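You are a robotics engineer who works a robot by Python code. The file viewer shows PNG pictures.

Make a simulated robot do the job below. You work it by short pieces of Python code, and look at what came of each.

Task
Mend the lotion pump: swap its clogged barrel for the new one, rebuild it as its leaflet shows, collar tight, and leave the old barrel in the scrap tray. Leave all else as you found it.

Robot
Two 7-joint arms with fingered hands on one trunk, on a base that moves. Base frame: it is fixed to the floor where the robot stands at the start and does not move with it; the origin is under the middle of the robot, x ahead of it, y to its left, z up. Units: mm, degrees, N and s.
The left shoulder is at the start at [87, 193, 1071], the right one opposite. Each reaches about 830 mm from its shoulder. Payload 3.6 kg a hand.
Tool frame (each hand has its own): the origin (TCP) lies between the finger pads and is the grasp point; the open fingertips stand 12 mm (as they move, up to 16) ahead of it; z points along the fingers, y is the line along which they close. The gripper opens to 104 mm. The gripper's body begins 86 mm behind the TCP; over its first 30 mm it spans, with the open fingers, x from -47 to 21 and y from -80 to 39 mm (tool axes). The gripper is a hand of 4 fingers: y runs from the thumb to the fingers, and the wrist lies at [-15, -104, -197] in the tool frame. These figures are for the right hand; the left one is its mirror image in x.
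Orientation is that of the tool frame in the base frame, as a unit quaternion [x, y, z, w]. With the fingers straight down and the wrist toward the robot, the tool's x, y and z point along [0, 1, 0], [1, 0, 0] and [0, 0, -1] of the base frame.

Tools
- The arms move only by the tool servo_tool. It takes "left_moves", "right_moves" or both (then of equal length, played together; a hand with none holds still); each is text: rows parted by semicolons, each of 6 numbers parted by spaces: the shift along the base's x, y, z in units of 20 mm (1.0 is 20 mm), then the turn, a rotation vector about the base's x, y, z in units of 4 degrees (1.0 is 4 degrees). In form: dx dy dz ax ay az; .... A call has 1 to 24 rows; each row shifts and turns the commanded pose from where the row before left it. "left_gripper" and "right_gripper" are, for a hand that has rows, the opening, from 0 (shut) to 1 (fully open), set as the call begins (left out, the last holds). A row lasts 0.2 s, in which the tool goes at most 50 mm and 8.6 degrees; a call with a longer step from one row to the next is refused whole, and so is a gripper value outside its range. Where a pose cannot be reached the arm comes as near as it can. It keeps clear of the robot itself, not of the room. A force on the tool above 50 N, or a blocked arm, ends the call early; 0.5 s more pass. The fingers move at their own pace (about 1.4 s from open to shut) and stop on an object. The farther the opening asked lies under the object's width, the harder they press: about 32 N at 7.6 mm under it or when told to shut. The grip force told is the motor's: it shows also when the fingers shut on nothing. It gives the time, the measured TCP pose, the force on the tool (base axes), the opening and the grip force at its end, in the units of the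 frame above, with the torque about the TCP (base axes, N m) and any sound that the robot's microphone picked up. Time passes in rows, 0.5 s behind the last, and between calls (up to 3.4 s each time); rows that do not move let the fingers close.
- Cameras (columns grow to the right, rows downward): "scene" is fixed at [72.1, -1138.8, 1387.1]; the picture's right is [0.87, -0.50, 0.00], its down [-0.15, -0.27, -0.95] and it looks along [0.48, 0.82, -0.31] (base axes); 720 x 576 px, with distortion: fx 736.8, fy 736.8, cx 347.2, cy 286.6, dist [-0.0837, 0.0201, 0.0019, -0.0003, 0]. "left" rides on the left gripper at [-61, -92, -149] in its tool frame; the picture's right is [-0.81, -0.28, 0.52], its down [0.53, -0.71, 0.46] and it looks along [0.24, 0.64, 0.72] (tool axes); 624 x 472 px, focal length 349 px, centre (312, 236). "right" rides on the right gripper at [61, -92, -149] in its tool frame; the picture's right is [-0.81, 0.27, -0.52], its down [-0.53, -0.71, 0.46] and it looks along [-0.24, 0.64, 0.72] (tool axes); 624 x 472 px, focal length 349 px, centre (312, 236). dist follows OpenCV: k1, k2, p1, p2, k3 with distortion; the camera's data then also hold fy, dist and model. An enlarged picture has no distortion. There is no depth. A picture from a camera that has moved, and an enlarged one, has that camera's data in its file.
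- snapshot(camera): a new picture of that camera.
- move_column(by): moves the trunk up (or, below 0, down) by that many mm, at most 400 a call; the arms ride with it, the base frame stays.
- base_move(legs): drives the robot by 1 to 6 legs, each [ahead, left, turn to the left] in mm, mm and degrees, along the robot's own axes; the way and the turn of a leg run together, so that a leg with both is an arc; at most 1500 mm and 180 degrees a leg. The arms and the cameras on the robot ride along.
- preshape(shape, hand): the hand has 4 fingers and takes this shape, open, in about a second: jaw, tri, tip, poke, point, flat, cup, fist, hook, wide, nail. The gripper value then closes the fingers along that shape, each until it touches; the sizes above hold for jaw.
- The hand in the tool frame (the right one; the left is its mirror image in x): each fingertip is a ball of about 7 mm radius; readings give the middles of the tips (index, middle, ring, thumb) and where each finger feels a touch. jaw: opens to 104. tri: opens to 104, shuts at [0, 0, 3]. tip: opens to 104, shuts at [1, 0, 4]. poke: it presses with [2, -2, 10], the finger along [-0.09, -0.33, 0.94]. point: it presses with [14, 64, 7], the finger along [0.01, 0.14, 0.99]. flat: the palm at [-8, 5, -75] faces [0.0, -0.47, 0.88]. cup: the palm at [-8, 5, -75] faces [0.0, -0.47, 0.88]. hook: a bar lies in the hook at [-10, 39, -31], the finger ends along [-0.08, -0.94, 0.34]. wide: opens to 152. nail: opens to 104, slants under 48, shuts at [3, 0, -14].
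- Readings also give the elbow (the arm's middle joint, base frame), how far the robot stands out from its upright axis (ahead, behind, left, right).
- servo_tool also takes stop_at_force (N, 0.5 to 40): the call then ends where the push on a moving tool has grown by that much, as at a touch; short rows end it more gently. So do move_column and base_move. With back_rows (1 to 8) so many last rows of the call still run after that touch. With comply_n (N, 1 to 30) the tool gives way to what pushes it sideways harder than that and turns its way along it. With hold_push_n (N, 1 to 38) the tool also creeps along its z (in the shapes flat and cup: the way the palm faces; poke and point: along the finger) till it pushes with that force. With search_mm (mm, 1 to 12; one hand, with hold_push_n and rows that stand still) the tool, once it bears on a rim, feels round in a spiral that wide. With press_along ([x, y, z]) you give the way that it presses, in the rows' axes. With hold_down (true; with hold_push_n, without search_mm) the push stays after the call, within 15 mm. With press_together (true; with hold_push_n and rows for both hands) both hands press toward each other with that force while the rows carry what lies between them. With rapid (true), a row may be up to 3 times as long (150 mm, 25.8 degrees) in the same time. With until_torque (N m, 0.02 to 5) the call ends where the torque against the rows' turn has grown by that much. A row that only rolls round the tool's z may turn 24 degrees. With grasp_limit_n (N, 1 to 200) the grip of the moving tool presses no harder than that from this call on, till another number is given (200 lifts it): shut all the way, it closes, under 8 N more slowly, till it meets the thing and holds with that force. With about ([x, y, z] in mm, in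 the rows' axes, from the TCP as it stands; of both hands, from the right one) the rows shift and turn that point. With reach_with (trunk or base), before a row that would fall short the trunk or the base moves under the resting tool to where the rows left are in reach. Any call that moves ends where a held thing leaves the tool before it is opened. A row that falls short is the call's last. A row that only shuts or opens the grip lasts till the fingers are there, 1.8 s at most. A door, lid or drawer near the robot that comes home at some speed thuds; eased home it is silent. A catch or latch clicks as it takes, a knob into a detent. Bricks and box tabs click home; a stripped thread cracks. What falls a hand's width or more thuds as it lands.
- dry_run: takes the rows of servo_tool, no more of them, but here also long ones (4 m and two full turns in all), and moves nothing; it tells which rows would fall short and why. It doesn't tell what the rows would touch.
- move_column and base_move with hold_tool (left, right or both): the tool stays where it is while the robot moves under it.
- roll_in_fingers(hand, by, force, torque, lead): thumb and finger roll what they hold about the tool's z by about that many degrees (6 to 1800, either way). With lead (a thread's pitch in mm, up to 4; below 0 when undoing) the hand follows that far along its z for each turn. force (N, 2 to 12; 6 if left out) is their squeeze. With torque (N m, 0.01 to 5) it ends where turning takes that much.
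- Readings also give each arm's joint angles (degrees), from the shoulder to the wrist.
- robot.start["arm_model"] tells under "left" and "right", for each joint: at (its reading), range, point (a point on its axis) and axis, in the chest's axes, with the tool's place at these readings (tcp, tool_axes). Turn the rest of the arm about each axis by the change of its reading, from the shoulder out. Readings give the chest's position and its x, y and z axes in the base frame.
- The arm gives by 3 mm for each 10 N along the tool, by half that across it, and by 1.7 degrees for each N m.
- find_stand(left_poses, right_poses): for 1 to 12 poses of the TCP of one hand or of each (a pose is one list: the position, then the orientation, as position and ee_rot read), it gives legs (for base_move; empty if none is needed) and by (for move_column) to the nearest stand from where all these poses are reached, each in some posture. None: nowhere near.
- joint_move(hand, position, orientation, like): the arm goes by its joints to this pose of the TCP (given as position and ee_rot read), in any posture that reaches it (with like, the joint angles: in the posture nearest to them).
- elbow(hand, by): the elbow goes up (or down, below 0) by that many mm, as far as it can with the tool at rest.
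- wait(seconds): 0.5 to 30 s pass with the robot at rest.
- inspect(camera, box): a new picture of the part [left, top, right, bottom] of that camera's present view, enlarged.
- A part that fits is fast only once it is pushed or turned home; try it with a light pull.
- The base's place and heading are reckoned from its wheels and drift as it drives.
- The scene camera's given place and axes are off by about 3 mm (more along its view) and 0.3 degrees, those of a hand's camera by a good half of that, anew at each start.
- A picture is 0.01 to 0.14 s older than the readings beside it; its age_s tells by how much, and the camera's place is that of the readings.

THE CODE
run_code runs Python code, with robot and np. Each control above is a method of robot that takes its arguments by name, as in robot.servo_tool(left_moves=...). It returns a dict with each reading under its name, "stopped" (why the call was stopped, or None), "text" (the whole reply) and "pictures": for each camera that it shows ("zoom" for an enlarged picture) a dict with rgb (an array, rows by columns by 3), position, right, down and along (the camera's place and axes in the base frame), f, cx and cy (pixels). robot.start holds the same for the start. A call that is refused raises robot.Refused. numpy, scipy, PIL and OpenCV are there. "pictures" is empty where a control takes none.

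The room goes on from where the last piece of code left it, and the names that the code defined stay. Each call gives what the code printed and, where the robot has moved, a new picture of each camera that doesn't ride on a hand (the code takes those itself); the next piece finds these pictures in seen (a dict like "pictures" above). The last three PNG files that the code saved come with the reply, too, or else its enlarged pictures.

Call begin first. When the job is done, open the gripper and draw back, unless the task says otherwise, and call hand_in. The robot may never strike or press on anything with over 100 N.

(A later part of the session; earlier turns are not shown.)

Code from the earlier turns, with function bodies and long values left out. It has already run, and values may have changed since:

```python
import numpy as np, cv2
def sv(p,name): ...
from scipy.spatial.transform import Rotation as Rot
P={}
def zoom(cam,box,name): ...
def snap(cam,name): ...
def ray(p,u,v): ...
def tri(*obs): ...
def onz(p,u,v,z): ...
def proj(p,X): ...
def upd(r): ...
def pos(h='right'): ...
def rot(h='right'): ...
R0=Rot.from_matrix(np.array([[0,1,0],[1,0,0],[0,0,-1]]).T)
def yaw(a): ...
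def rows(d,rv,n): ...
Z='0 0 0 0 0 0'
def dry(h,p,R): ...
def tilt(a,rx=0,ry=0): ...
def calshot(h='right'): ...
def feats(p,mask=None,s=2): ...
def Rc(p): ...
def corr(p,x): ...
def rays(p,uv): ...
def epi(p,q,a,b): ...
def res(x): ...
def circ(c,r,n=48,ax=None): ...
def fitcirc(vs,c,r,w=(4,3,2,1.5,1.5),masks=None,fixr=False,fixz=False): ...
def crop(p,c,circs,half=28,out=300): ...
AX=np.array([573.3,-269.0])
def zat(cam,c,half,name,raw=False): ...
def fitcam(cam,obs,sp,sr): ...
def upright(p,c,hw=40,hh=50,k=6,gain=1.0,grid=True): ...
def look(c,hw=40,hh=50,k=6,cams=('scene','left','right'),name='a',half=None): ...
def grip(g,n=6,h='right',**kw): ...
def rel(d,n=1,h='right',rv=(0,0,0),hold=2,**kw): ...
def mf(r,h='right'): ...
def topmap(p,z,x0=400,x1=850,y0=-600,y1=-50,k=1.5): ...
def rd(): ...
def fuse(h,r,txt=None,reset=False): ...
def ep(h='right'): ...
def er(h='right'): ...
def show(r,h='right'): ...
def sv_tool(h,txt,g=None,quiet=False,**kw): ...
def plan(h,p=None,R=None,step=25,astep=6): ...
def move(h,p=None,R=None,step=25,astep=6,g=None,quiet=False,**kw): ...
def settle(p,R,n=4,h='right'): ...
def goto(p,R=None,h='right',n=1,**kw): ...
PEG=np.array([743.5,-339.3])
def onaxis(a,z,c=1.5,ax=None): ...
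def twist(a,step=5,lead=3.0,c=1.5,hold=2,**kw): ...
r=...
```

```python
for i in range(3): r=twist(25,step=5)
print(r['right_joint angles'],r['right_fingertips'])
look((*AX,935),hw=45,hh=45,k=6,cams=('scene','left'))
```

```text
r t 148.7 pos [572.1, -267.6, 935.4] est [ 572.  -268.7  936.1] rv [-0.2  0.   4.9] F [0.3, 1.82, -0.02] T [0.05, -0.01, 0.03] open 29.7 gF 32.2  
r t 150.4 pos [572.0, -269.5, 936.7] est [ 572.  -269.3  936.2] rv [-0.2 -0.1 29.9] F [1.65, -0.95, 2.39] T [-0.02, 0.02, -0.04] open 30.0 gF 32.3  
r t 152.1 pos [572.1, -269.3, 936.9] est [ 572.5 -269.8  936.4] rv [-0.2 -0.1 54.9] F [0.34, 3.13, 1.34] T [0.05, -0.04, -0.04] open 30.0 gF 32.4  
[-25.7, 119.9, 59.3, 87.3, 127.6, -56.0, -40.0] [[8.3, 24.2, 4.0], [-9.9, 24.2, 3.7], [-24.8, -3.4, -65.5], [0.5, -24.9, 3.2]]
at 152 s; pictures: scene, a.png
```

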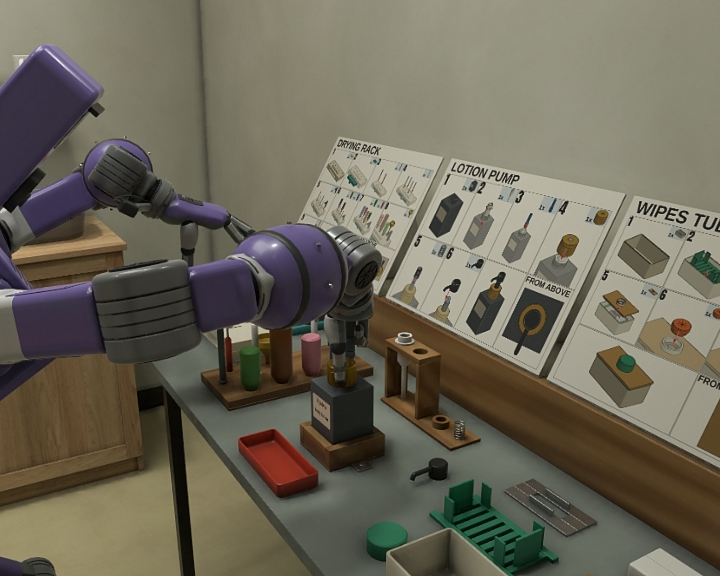

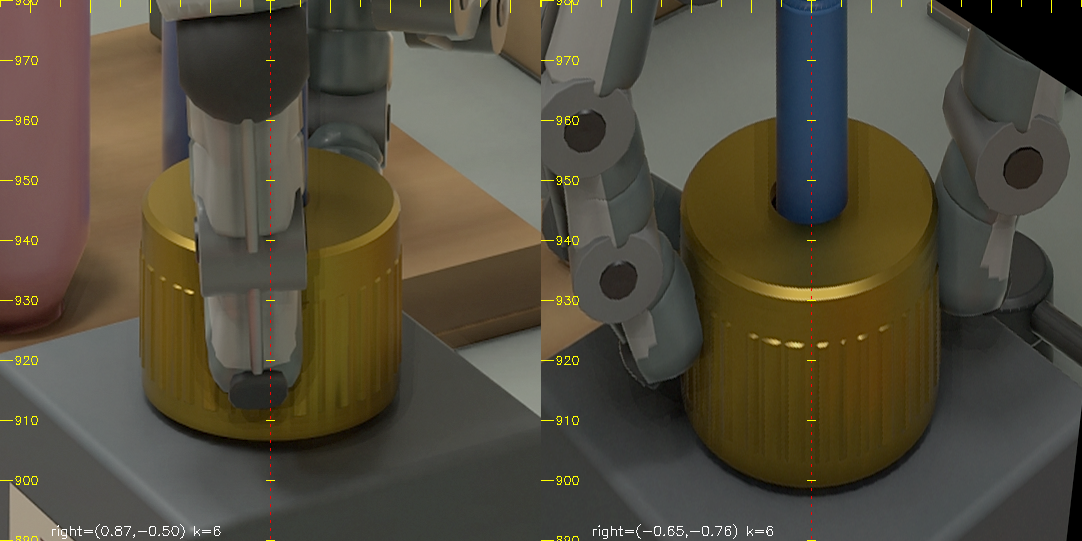

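```python
TOT=95; zc=937.0
def unstroke():
    global TOT,zc
    grip(0.56,4,quiet=True)
    r=move('right',onaxis(-40,zc),yaw(-40),astep=8,quiet=True)
    r=grip(0.0,7,grasp_limit_n=20)
    r=twist(95,step=6,lead=4); TOT+=95; zc+=95/360*4
    r=rel((0,0,2),2,hold=3); f=mf(r)[2]; print('TOT',TOT,'pull',f)
    if f>-1.2: return True
    rel((0,0,-2),2,hold=1,quiet=True); return False
def grip(g,n=6,h='right',quiet=False,**kw):
    r=sv_tool(h,';'.join([Z]*n),g=g,quiet=quiet,**kw)
    if not quiet: print('  tips',r[h+'_fingertips'])
    return r
for i in range(3):
    if unstroke(): break
look((*AX,935),hw=45,hh=45,k=6,cams=('scene','left'))
```

```text
r t 159.8 pos [573.0, -267.7, 935.7] est [ 572.7 -267.7  936.1] rv [  0.   -0.1 -40. ] F [0.72, -0.76, -0.08] T [-0.03, -0.03, 0.05] open 33.9 gF 20.2  
  tips [[8.9, 23.8, 3.2], [-9.1, 24.2, 3.7], [-24.6, -4.3, -66.1], [0.9, -26.5, 2.6]]
r t 163.5 pos [572.4, -268.6, 937.9] est [ 572.6 -269.2  937.9] rv [ 0.1 -0.1 55.2] F [-0.41, 2.26, -0.94] T [0.03, -0.03, -0.01] open 32.3 gF 19.9  
r t 164.6 pos [571.2, -268.7, 937.5] est [ 572.  -269.2  939.4] rv [ 0.1 -0.  55.2] F [1.12, 2.73, -3.82] T [0.05, 0.01, -0.04] open 32.2 gF 20.0  
TOT 190 pull -3.82
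r t 173.1 pos [573.2, -268.8, 936.9] est [ 572.8 -268.6  937.2] rv [ -0.2   0.2 -40.1] F [-0.58, 0.35, -0.02] T [0.01, -0.02, -0.02] open 33.8 gF 14.3  
  tips [[8.6, 23.0, 3.9], [-8.1, 23.1, 4.4], [-25.2, -4.0, -66.2], [-0.1, -27.8, 2.8]]
r t 176.8 pos [574.7, -270.5, 937.2] est [ 574.1 -271.   937.9] rv [-0.2 -0.2 55. ] F [0.77, 3.42, -1.63] T [0.05, -0.01, -0.05] open 32.8 gF 20.1  
r t 177.9 pos [573.4, -269.2, 939.8] est [ 573.7 -270.4  940.3] rv [-0.2 -0.3 55. ] F [1.64, 2.97, -3.55] T [0.08, -0.04, -0.03] open 32.7 gF 19.2  
TOT 285 pull -3.55
r t 186.1 pos [571.5, -269.2, 940.1] est [ 571.6 -268.9  939.7] rv [  0.2   0.2 -40.1] F [-0.1, -0.12, 0.01] T [-0.04, 0.04, -0.03] open 33.0 gF 20.2  
  tips [[10.0, 24.2, 3.6], [-8.7, 24.4, 3.5], [-25.0, -4.4, -65.9], [0.6, -25.7, 3.3]]
r t 189.8 pos [571.6, -268.6, 941.1] est [ 571.8 -269.5  941.1] rv [-0.1  0.2 54.9] F [-1.03, 1.86, -0.46] T [0.06, -0.03, -0.03] open 33.3 gF 19.7  
r t 190.9 pos [571.6, -271.2, 941.7] est [ 571.7 -270.3  943. ] rv [-0.   0.1 54.9] F [0.89, 1.89, -3.58] T [0.06, -0.08, -0.03] open 33.3 gF 19.8  
TOT 380 pull -3.58
at 192 s; pictures: scene, a.png
```

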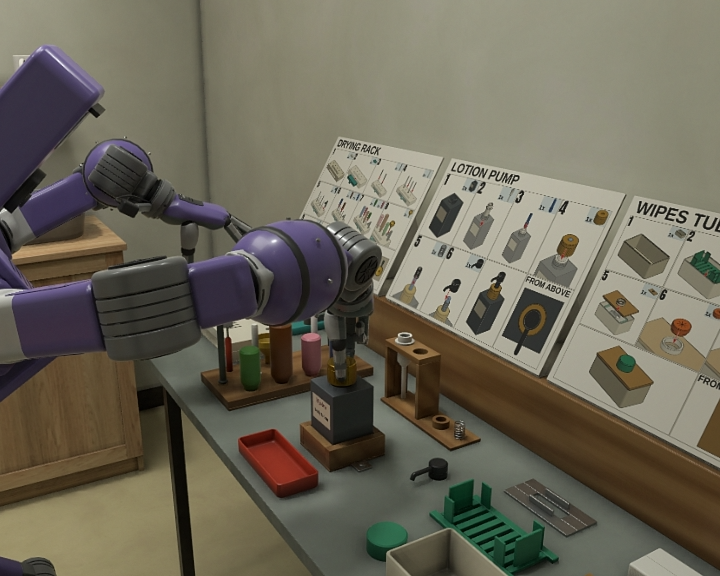

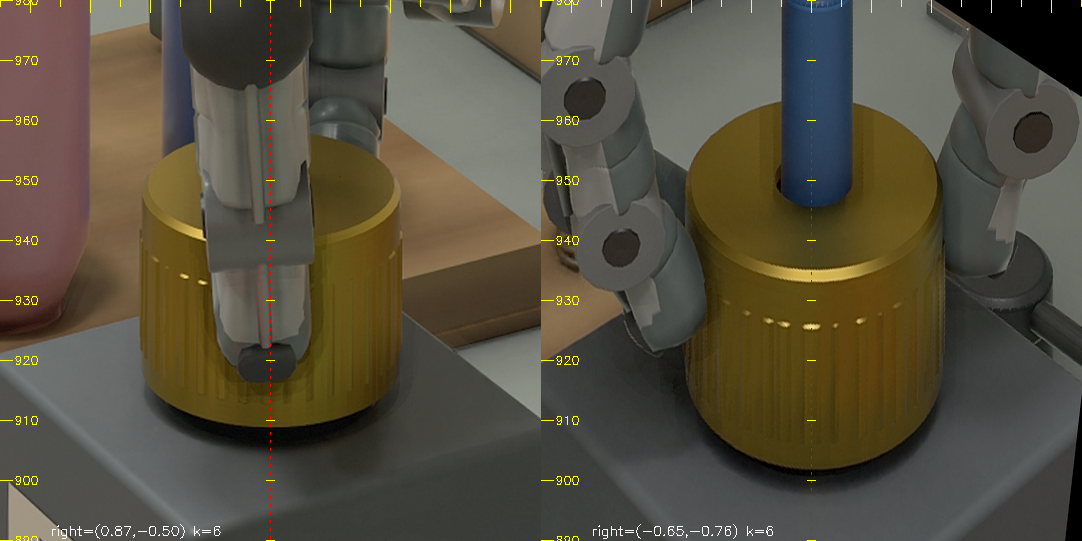

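```python
zc=939.3
def unstroke():
    global TOT,zc
    grip(0.56,4,quiet=True)
    r=move('right',onaxis(-40,zc,c=1.0),yaw(-40),astep=8,quiet=True)
    r=grip(0.0,9,grasp_limit_n=20,quiet=True)
    r=twist(95,step=6,lead=3,c=1.0); TOT+=95; zc+=95/360*3
    r=rel((0,0,2),2,hold=3); f=mf(r)[2]; print('TOT',TOT,'pull',f)
    if f>-1.2: return True
    rel((0,0,-2),2,hold=1,quiet=True); return False
for i in range(4):
    if unstroke(): break
look((*AX,935),hw=45,hh=45,k=6,cams=('scene','left'))
```

```text
r t 203.3 pos [575.2, -269.3, 940.0] est [ 575.6 -269.5  940.2] rv [ 0.  -0.  55.2] F [-3.56, 2.28, -0.74] T [0.04, -0.03, -0.02] open 31.1 gF 20.2  
r t 204.4 pos [575.1, -269.5, 940.4] est [ 575.6 -269.6  942. ] rv [ 0.  -0.  55.1] F [-2.63, 2.06, -4.15] T [0.09, -0.01, -0.06] open 30.9 gF 20.0  
TOT 475 pull -4.15
r t 217.1 pos [572.4, -269.6, 941.7] est [ 571.9 -270.1  941.6] rv [ 0.1  0.  55.2] F [2.87, 2.68, -0.12] T [0.06, -0.06, -0.03] open 31.4 gF 20.0  
r t 218.2 pos [572.2, -270.6, 941.2] est [ 571.9 -270.5  943. ] rv [ 0.1  0.  55.2] F [2.07, 2.05, -3.03] T [0.08, -0.05, -0.02] open 30.8 gF 19.9  
TOT 570 pull -3.03
r t 230.5 pos [572.3, -267.8, 943.3] est [ 572.7 -268.7  944. ] rv [-0.  -0.2 54.9] F [-2.42, 2.0, -0.95] T [-0.03, 0.03, -0.02] open 32.7 gF 20.4  
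r t 231.6 pos [573.8, -268.7, 942.3] est [ 573.2 -268.8  944.8] rv [-0.1 -0.2 54.9] F [-1.67, 1.53, -2.8] T [-0.04, 0.05, -0.05] open 32.7 gF 20.2  
TOT 665 pull -2.8
r t 244.5 pos [573.1, -267.1, 943.8] est [ 572.9 -268.   943.6] rv [ 0.1  0.  55.1] F [1.67, 0.83, -0.09] T [0.04, -0.01, 0.01] open 32.8 gF 18.3  
r t 245.6 pos [573.1, -269.0, 945.1] est [ 572.8 -268.5  945.5] rv [ 0.1 -0.  55.2] F [2.22, 1.16, -1.02] T [0.01, -0.03, -0.02] open 32.3 gF 19.9  
TOT 760 pull -1.02
at 246 s; pictures: scene, a.png
```

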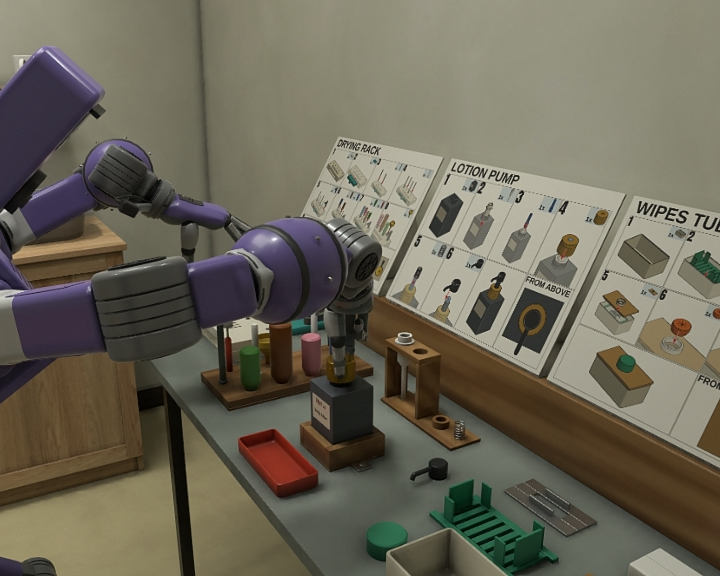

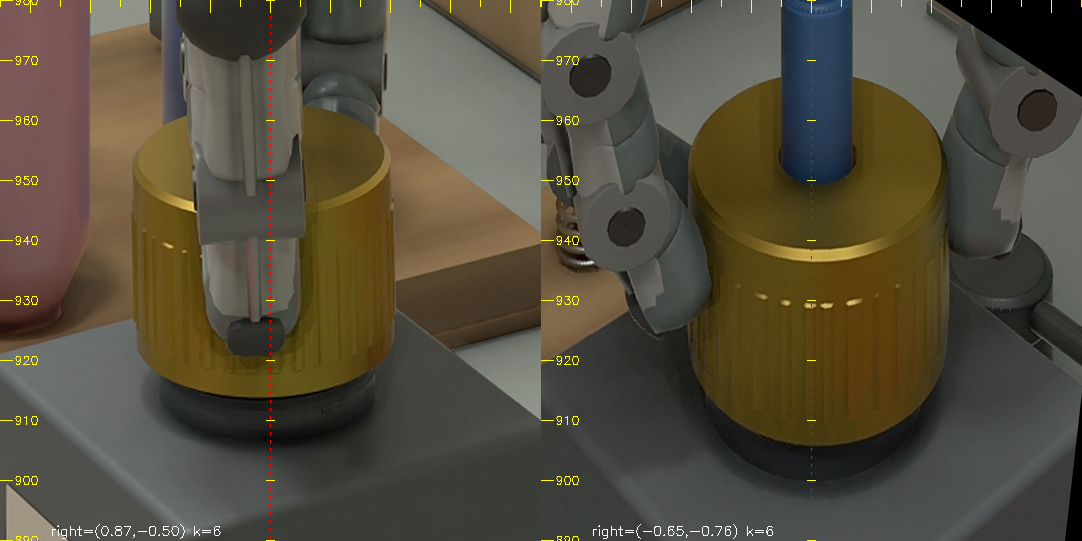

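```python
r=rel((1.3,0.3,0),1,hold=3)
r=rel((0,0,4),3,hold=3)
if mf(r)[2]>-1.5:
    r=rel((0,0,12),6,hold=3)
look((*AX,950),hw=45,hh=50,k=6,cams=('scene','left'))
```

```text
r t 246.5 pos [573.3, -269.3, 945.3] est [ 574.1 -268.2  945.5] rv [ 0.1 -0.  55.2] F [1.17, 1.05, -0.25] T [0.02, -0.05, 0.0] open 32.7 gF 13.5  
r t 247.8 pos [573.7, -268.9, 949.2] est [ 574.  -268.4  949.4] rv [ 0.1  0.  55.2] F [-0.17, 0.06, -0.39] T [0.01, 0.04, 0.0] open 33.0 gF 13.8  
r t 249.7 pos [573.3, -270.6, 962.4] est [ 573.8 -268.9  961.7] rv [ 0.1  0.  55.2] F [0.05, -0.49, -0.06] T [-0.02, 0.0, -0.02] open 33.5 gF 14.1
at 250 s; pictures: scene, a.png
```

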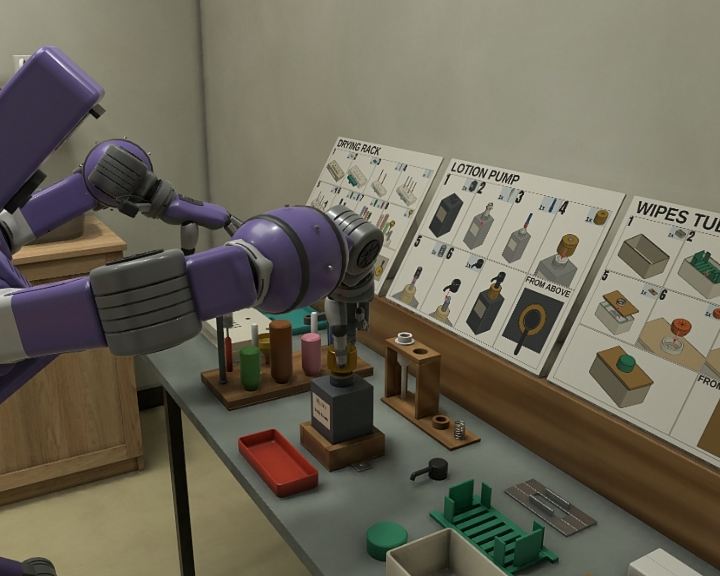

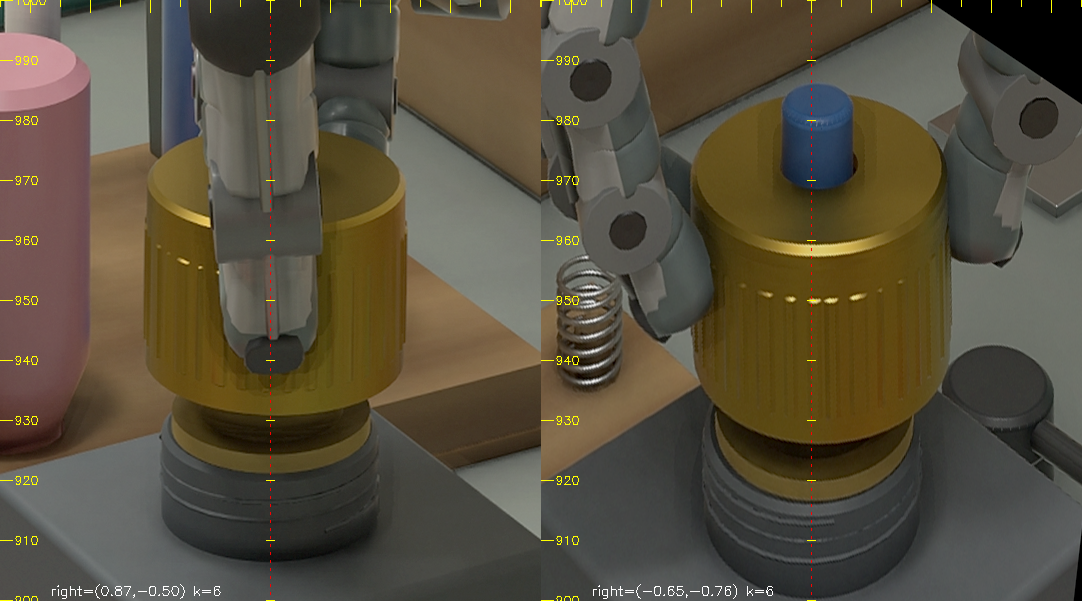

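```python
r=rel((0,0.5,16),6,hold=1)
r=rel((0,0,45),6,hold=2)
look((*AX,960),hw=45,hh=55,k=6,cams=('scene','left'))
move('right',(530,-400,1020),yaw(10))
r=goto((520,-410,840),yaw(10),step=20)
r=rel((0,0,-24),16,hold=0,stop_at_force=2.0)
r=rel((0,0,-0.5),1,hold=3)
look((520,-410,820),hw=55,hh=40,k=5,cams=('scene','right'),name='b')
```

```text
r t 251.3 pos [573.8, -267.5, 978.4] est [ 573.8 -268.2  977.8] rv [ 0.1  0.  55.2] F [0.1, -0.1, 0.4] T [-0.01, -0.03, -0.02] open 33.7 gF 13.9  
r t 253.1 pos [573.1, -269.0, 1023.8] est [ 573.7 -268.4 1023. ] rv [ 0.1  0.  55.2] F [0.05, -0.17, -0.17] T [-0.02, -0.01, -0.02] open 34.1 gF 13.9  
r t 255.3 pos [529.6, -400.4, 1020.3] est [ 529.7 -400.3 1020.2] rv [-0.   0.2 10. ] F [-0.23, -0.23, -0.15] T [0.01, 0.02, 0.0] open 34.0 gF 14.2  
r t 258.4 pos [518.9, -411.1, 839.6] est [ 519.6 -410.4  839.9] rv [ 0. -0. 10.] F [-0.3, 0.0, -0.34] T [0.01, -0.02, 0.01] open 34.0 gF 14.2  
r t 262.0 pos [521.9, -408.7, 822.2] est [ 520.2 -409.9  822.2] rv [ 0. -0. 10.] F [0.7, -0.1, 0.6] T [0.03, -0.01, 0.04] open 33.3 gF 15.9 STOP stopped in row 15 (right hand): the force on the tool changed by as much as was asked; the commanded pose now lies on the row's line, as far along as the tool got 
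r t 262.8 pos [521.8, -408.6, 822.1] est [ 520.2 -409.9  821.7] rv [ 0. -0. 10.] F [-0.38, -0.18, 0.74] T [0.0, -0.05, -0.01] open 33.7 gF 14.2
at 263 s; pictures: scene, a.png, b.png
```

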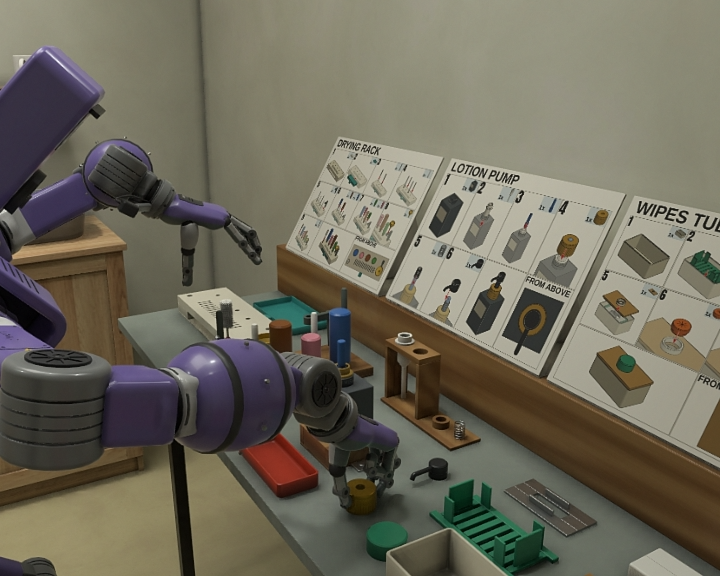

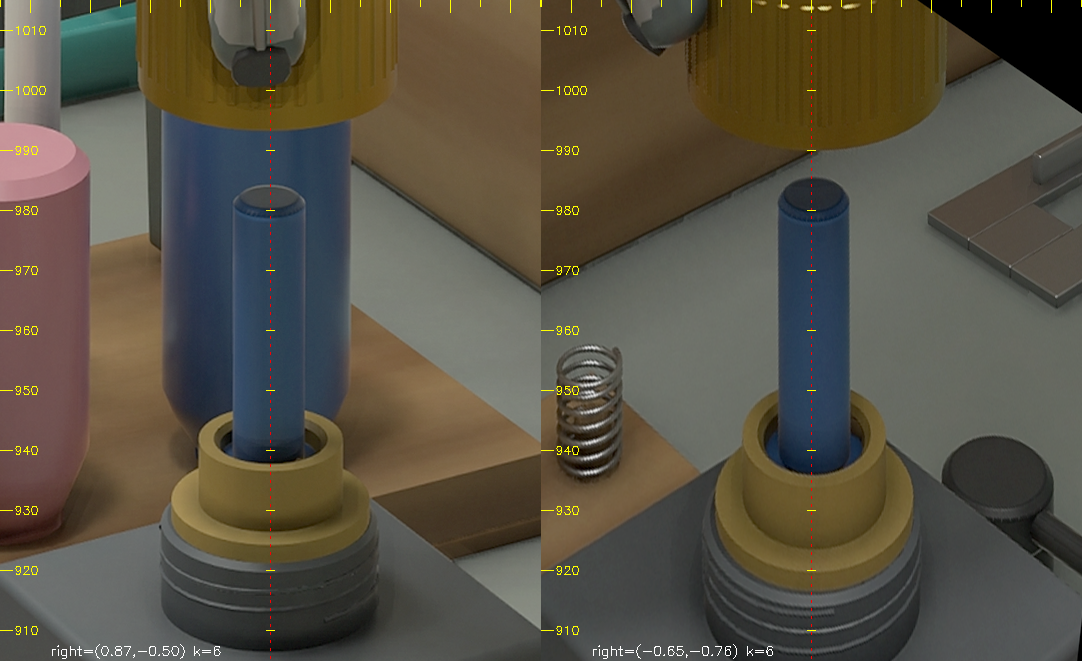

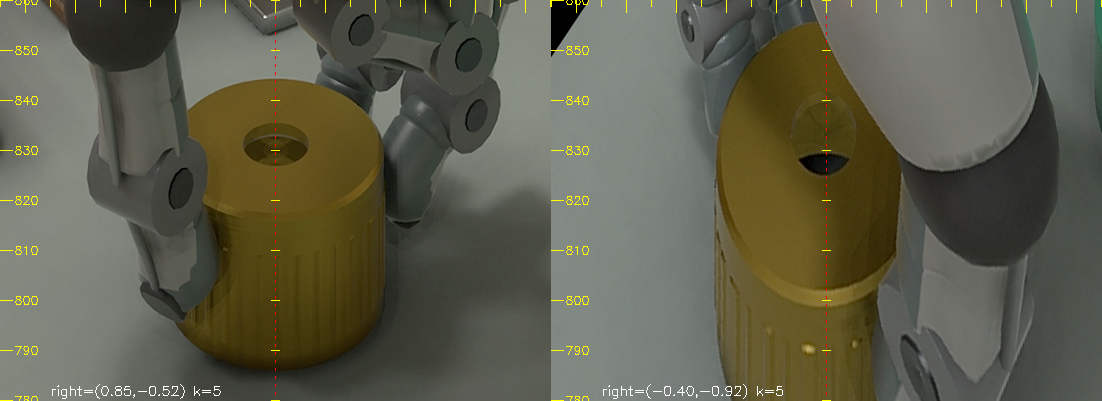

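```python
COLP=ep().copy()
r=grip(0.6,6)
r=rel((0,0,50),5)
look((520,-410,820),hw=55,hh=40,k=5,cams=('scene','right'),name='b')
move('right',(525,-400,1030),yaw(0))
goto(onaxis(0,1030,2.6),yaw(0),g=0.3)
r=goto(onaxis(0,973,2.6),yaw(0),step=12,n=5)
r=grip(0.16,3)
r=grip(0.0,9,grasp_limit_n=6)
print(r.get('right_touch'))
look((*AX,960),hw=40,hh=45,k=6)
```

```text
r t 265.2 pos [521.8, -408.7, 822.0] est [ 520.2 -409.9  821.7] rv [ 0. -0. 10.] F [-0.01, 0.01, 0.17] T [0.03, 0.02, 0.0] open 62.5 gF 0.0  
  tips [[9.0, 37.3, 4.5], [-8.7, 37.6, 3.9], [-24.3, -7.5, -54.1], [-0.4, -40.7, 3.0]]
r t 266.7 pos [521.6, -408.6, 870.8] est [ 520.6 -409.6  871.2] rv [ 0. -0. 10.] F [-0.79, 0.29, -0.11] T [0.01, 0.0, 0.0] open 62.5 gF 0.1  
r t 268.6 pos [524.9, -401.2, 1030.2] est [ 525.  -400.6 1030.1] rv [-0.  -0.   0.1] F [-0.08, 0.11, 0.28] T [0.0, -0.02, 0.01] open 62.5 gF 0.0  
r t 271.1 pos [571.5, -269.6, 1030.3] est [ 571.  -269.2 1030.1] rv [-0. -0.  0.] F [0.13, -0.16, 0.28] T [0.01, -0.02, 0.01] open 28.9 gF 0.1  
r t 276.1 pos [570.7, -269.0, 974.5] est [ 570.7 -269.   973.2] rv [-0. -0. -0.] F [-0.35, -0.48, 0.02] T [0.01, 0.01, 0.01] open 28.9 gF 0.1  
r t 277.5 pos [570.8, -269.0, 974.5] est [ 570.7 -269.   973.2] rv [-0. -0. -0.] F [0.02, -0.08, 0.02] T [-0.02, -0.02, -0.01] open 16.8 gF 0.0  
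  tips [[8.7, 15.6, 4.1], [-8.8, 15.1, 4.3], [-24.3, -7.5, -54.1], [-0.5, -16.5, 3.2]]
r t 280.2 pos [570.8, -268.9, 974.3] est [ 570.7 -269.   973.2] rv [-0. -0. -0.] F [0.11, 0.11, 0.55] T [-0.01, 0.0, 0.0] open 2.2 gF 5.8  
  tips [[9.1, 7.6, 4.6], [-7.7, 8.0, 4.4], [-24.7, -3.5, -64.9], [0.1, -11.7, 3.1]]
[[4.9, 4.1, 4.6], [-3.6, 4.9, 4.4], None, [-0.8, -4.9, 3.3]]
at 280 s; pictures: scene, b.png, a.png
```

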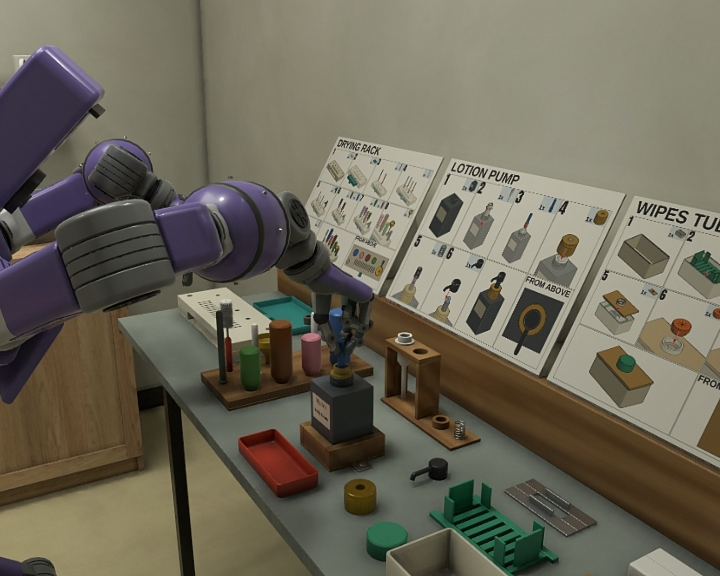

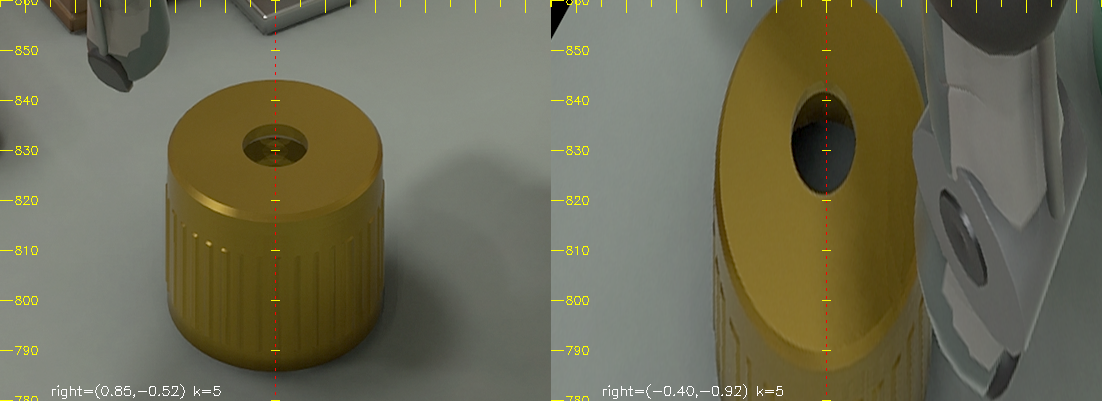

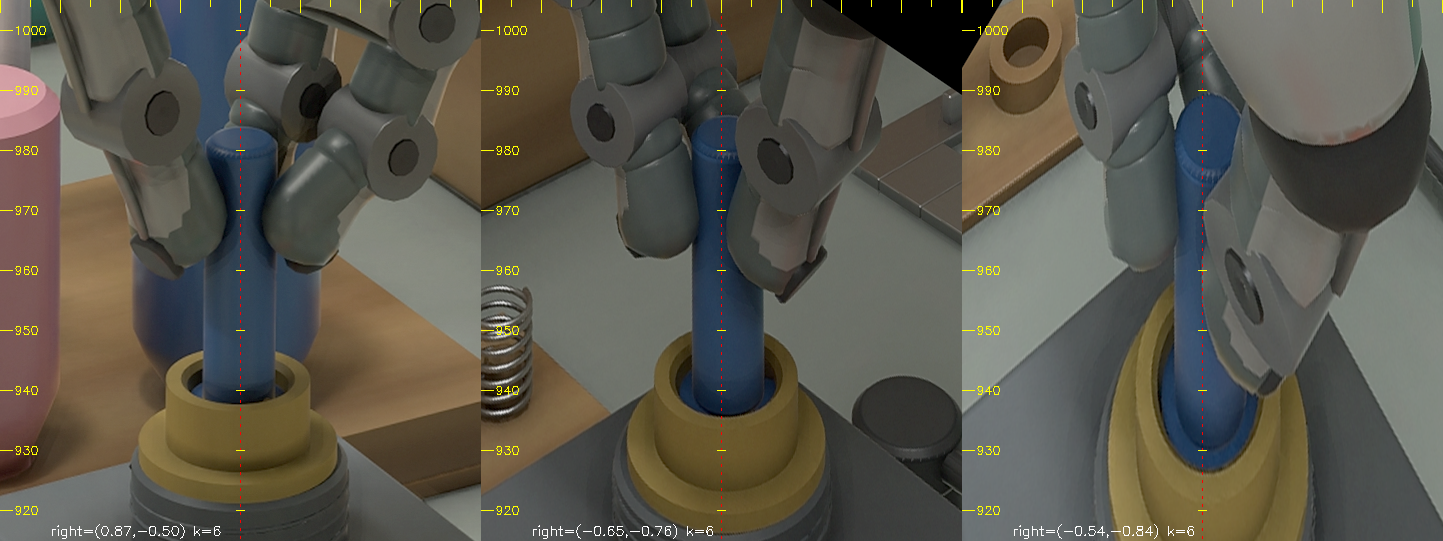

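```python
r=rel((0,0.4,10),6,hold=3)
look((*AX,960),hw=40,hh=45,k=6,cams=('scene','left'),name='b')
if abs(mf(r)[2])<1.5:
    r=rel((0,0,22),8,hold=3)
look((*AX,970),hw=40,hh=50,k=6)
```

```text
r t 282.1 pos [572.0, -268.5, 984.5] est [ 570.9 -268.6  983.4] rv [-0.  -0.  -0.1] F [0.05, -0.12, -0.26] T [-0.03, -0.04, -0.04] open 1.8 gF 5.2  
r t 284.4 pos [571.5, -268.3, 1004.7] est [ 570.9 -268.6 1005.3] rv [-0.  -0.  -0.1] F [0.12, 0.34, 0.13] T [-0.01, -0.02, 0.01] open 2.6 gF 6.3
at 284 s; pictures: scene, b.png, a.png
```

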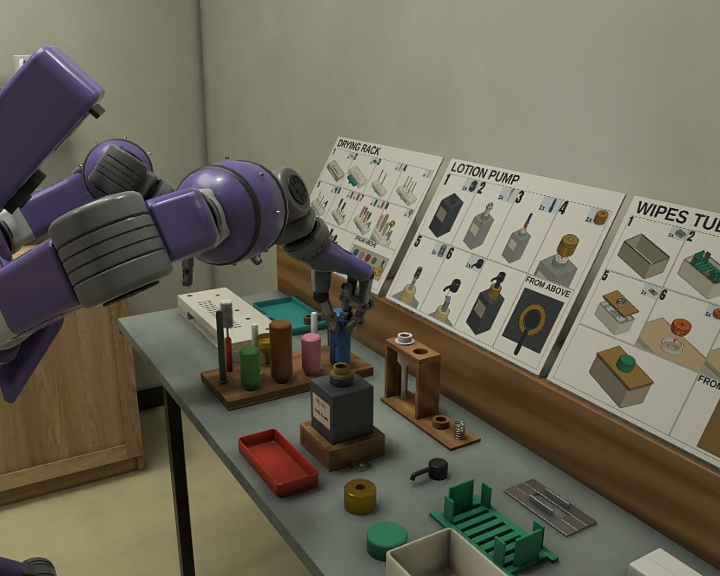

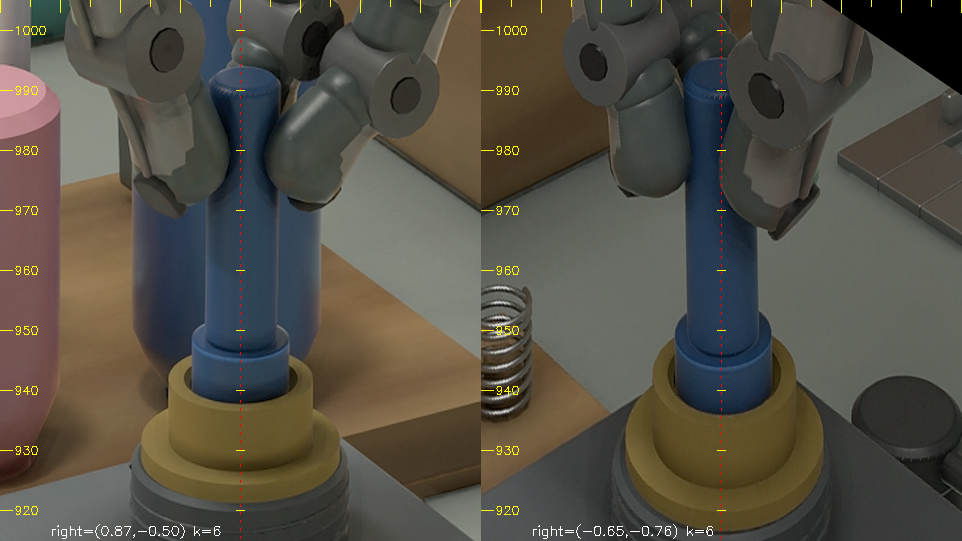

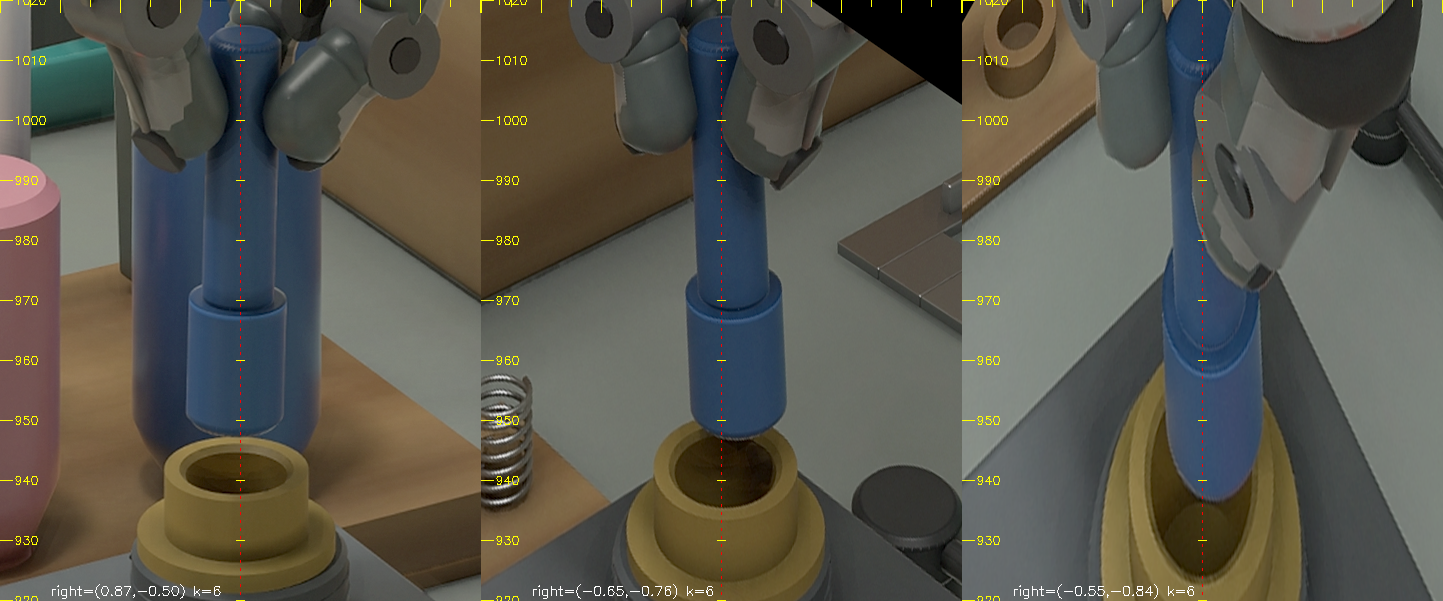

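```python
def dxy(c,s_,l_,cams=('scene','left')):
    A=[]
    for cam in cams:
        d=np.array(c[:2])-P['k_'+cam]['position'][:2]; d/=np.linalg.norm(d); A.append([d[1],-d[0]])
    return np.linalg.solve(np.array(A),[s_,l_])
RING=np.array([743.5,-294.3])
b=np.r_[AX+dxy(AX,-0.9,2.9),950.5]; t=np.r_[AX+dxy(AX,0.8,0.2),1013]
def held(b,t):
    axis=(t-b)/np.linalg.norm(t-b); c=np.cross(axis,[0,0,1]); Rn=Rot.from_rotvec(c)*er()
    return er().inv().apply(b-ep()),Rn
ob,Rp=held(b,t); print(ob,(Rp*R0.inv()).as_rotvec(degrees=True))
def place(pt,ob,R): return np.array(pt,float)-R.apply(ob)
rel((0,0,25),3)
move('right',(680,-305,1020),Rp)
move('right',place((743.5,-300,880),ob,Rp),Rp)
r=goto(place((*RING,826),ob,Rp),Rp,step=10,n=3)
look((*RING,850),hw=40,hh=50,k=6)
```

```text
[-2.39804368  0.1824721  54.78072096] [ 1.14020483 -2.46729802 -0.09713191]
r t 285.5 pos [569.0, -268.9, 1029.1] est [ 570.7 -268.6 1030.1] rv [-0.  -0.  -0.1] F [-0.11, -0.43, -0.23] T [-0.03, 0.01, 0.02] open 1.8 gF 6.1  
r t 287.4 pos [678.8, -305.7, 1021.7] est [ 679.6 -305.2 1020.6] rv [ 1.2 -2.5 -0.1] F [0.33, 0.11, 0.25] T [0.0, 0.02, 0.0] open 2.2 gF 4.6  
r t 289.0 pos [742.0, -297.6, 934.7] est [ 741.3 -298.3  934.7] rv [ 1.2 -2.4 -0.2] F [0.51, 0.12, -0.13] T [0.02, -0.02, -0.02] open 2.7 gF 5.5  
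r t 293.1 pos [741.7, -292.6, 880.8] est [ 741.1 -292.9  880.8] rv [ 1.2 -2.5 -0.1] F [0.23, -0.23, -0.04] T [0.0, 0.02, -0.01] open 3.4 gF 6.0
at 293 s; pictures: scene, a.png
```

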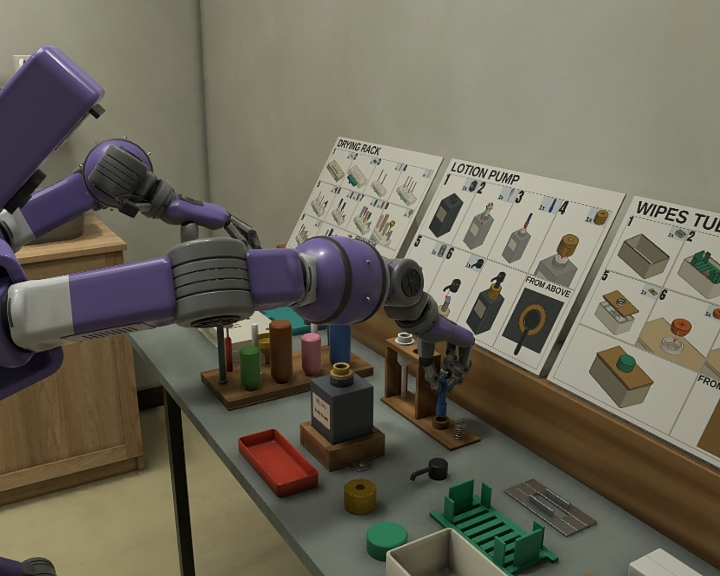

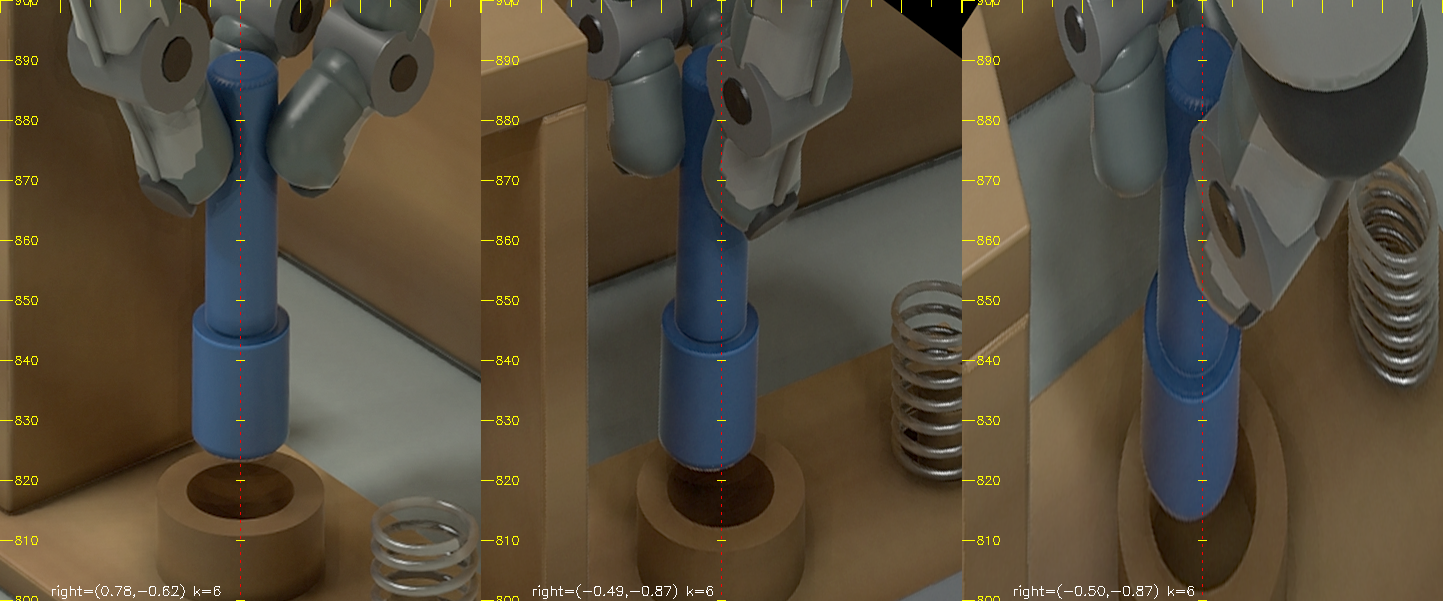

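```python
b=np.r_[RING+dxy(RING,0.0,-2.5),826.5]; t=np.r_[RING+dxy(RING,0.4,-0.3),889]
ob,Rp=held(b,t); print(ob,(Rp*R0.inv()).as_rotvec(degrees=True))
r=move('right',place((*RING,823),ob,Rp),Rp,step=2,astep=1)
look((*RING,850),hw=40,hh=50,k=6)
```

```text
[-0.50159355  1.62788276 54.3888223 ] [-0.6176924  -1.52030358 -0.09148108]
r t 294.2 pos [739.1, -294.5, 878.2] est [ 740.2 -293.4  877.5] rv [-0.6 -1.5 -0.1] F [-0.11, -0.09, -0.15] T [-0.01, 0.03, -0.01] open 3.3 gF 6.1
at 294 s; pictures: scene, a.png
```

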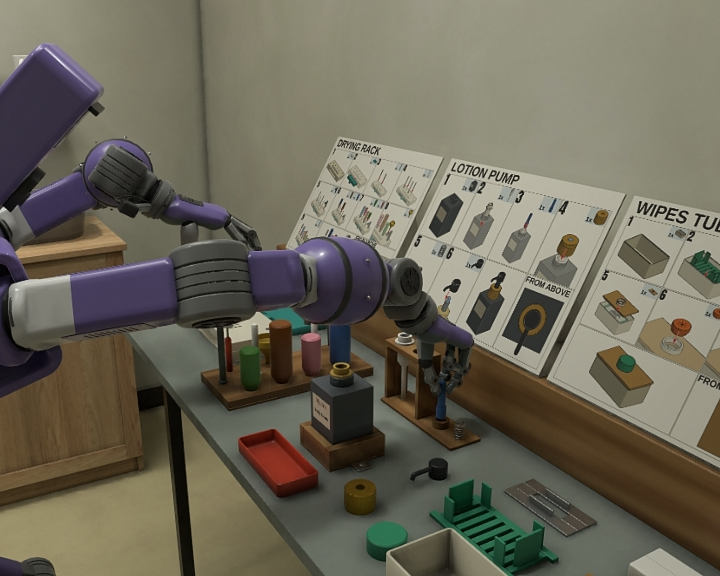

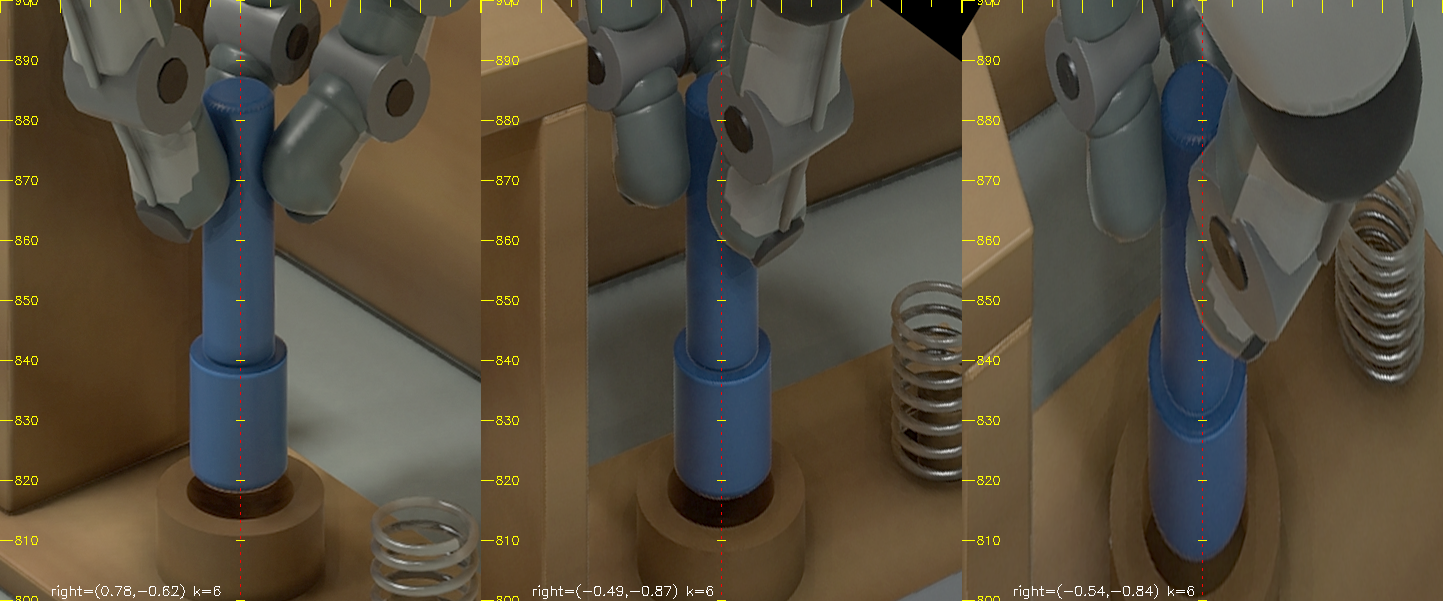

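```python
r=rel((0.3,0,0),1,hold=0)
r=rel((0,0,-18),18,hold=0,stop_at_force=1.8)
r=rel((0,0,0),1,hold=2)
look((*RING,840),hw=40,hh=45,k=6)
```

```text
r t 294.5 pos [739.1, -294.4, 878.5] est [ 740.5 -293.4  877.5] rv [-0.6 -1.5 -0.1] F [-0.7, 0.6, -0.8] T [0.03, 0.01, 0.02] open 3.3 gF 6.2  
r t 298.7 pos [740.7, -293.4, 861.9] est [ 740.5 -293.4  861.9] rv [-0.5 -1.5 -0.1] F [-0.1, 0.3, 0.3] T [0.01, -0.03, -0.01] open 1.4 gF 4.8 STOP stopped in row 18 (right hand): the force on the tool changed by as much as was asked; the commanded pose now lies on the row's line, as far along as the tool got 
r t 299.4 pos [740.8, -293.5, 861.9] est [ 740.5 -293.4  861.9] rv [-0.5 -1.5 -0.1] F [0.62, 0.38, 0.91] T [0.01, 0.02, -0.01] open 2.0 gF 3.9
at 299 s; pictures: scene, a.png
```

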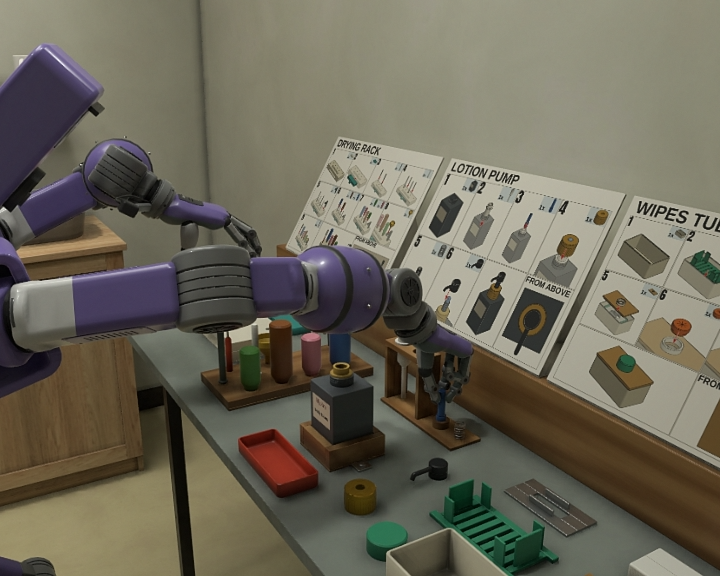

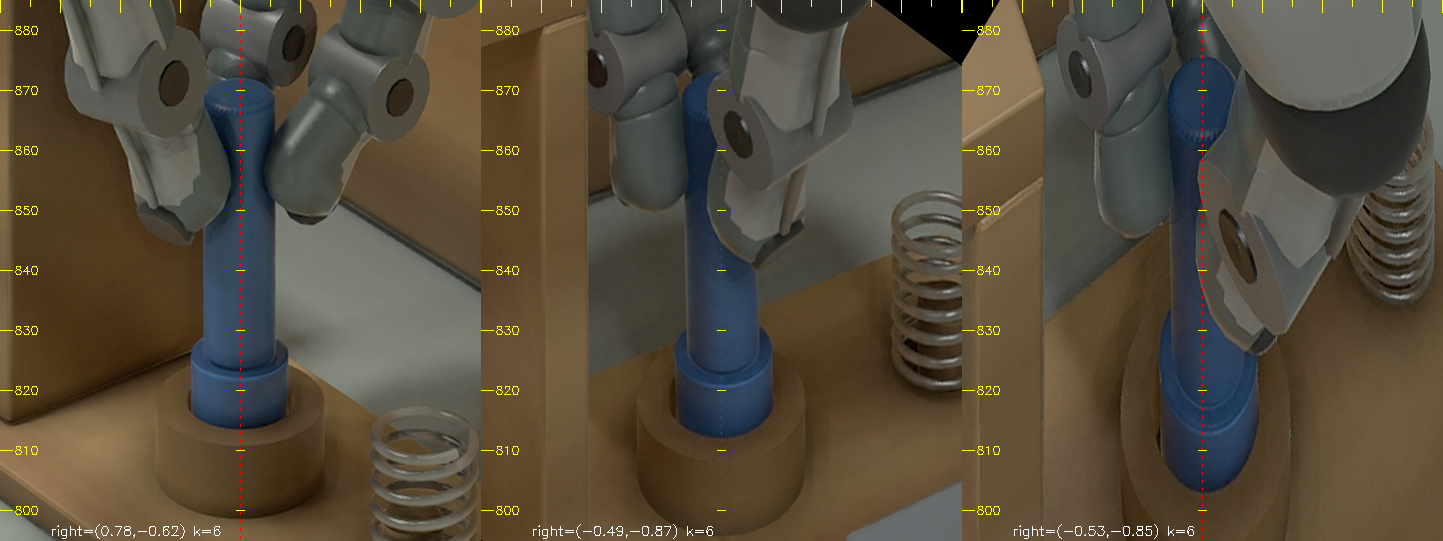

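```python
r=grip(0.28,6)
r=rel((0,-2,40),5)
look((*RING,840),hw=40,hh=45,k=6,name='b')
move('right',(735,-305,980),yaw(0))
move('right',(600,-285,1010),yaw(0))
r=upd(robot.preshape(shape='tip',hand='right'))
OB=np.array([572.6,-269.3])
goto(onaxis(0,985,0.0,OB),yaw(0),g=0.38)
r=goto(onaxis(0,942,0.0,OB),yaw(0),step=8,n=5)
print(r['right_fingertips'])
look((*AX,945),hw=40,hh=35,k=6)
```

```text
r t 301.8 pos [740.9, -293.5, 861.6] est [ 740.5 -293.4  861.9] rv [-0.5 -1.5 -0.1] F [0.04, 0.04, 0.27] T [0.0, 0.0, 0.0] open 28.8 gF 0.1  
  tips [[9.1, 22.6, 4.6], [-9.2, 21.6, 3.8], [-25.1, -7.1, -56.1], [-0.1, -23.6, 3.3]]
r t 303.3 pos [739.7, -295.8, 900.9] est [ 740.4 -295.5  901.4] rv [-0.5 -1.5 -0.2] F [0.24, -0.13, 0.22] T [0.02, -0.02, 0.0] open 28.8 gF 0.1  
r t 304.6 pos [736.6, -306.3, 979.1] est [ 735.4 -305.3  979.6] rv [-0. -0.  0.] F [-0.57, 0.2, 0.49] T [0.05, 0.0, -0.08] open 28.8 gF 0.1  
r t 306.4 pos [598.3, -284.2, 1009.2] est [ 599.3 -284.7 1009.6] rv [-0. -0.  0.] F [-0.33, 0.38, -0.32] T [0.01, 0.03, 0.01] open 28.8 gF 0.1  
r t 309.3 pos [572.0, -269.5, 985.5] est [ 572.5 -269.3  985.1] rv [-0. -0.  0.] F [0.08, 0.05, -0.08] T [-0.01, 0.02, 0.02] open 40.2 gF 0.0  
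r t 314.5 pos [572.6, -267.6, 944.0] est [ 572.6 -269.3  942. ] rv [ 0.  0. -0.] F [-0.08, -0.12, 0.0] T [-0.01, -0.02, 0.04] open 39.7 gF 0.1  
[[-0.1, 26.8, 4.0], [-9.0, -3.0, -46.9], [-25.2, -7.2, -55.1], [0.2, -28.2, 2.9]]
at 315 s; pictures: scene, b.png, a.png
```

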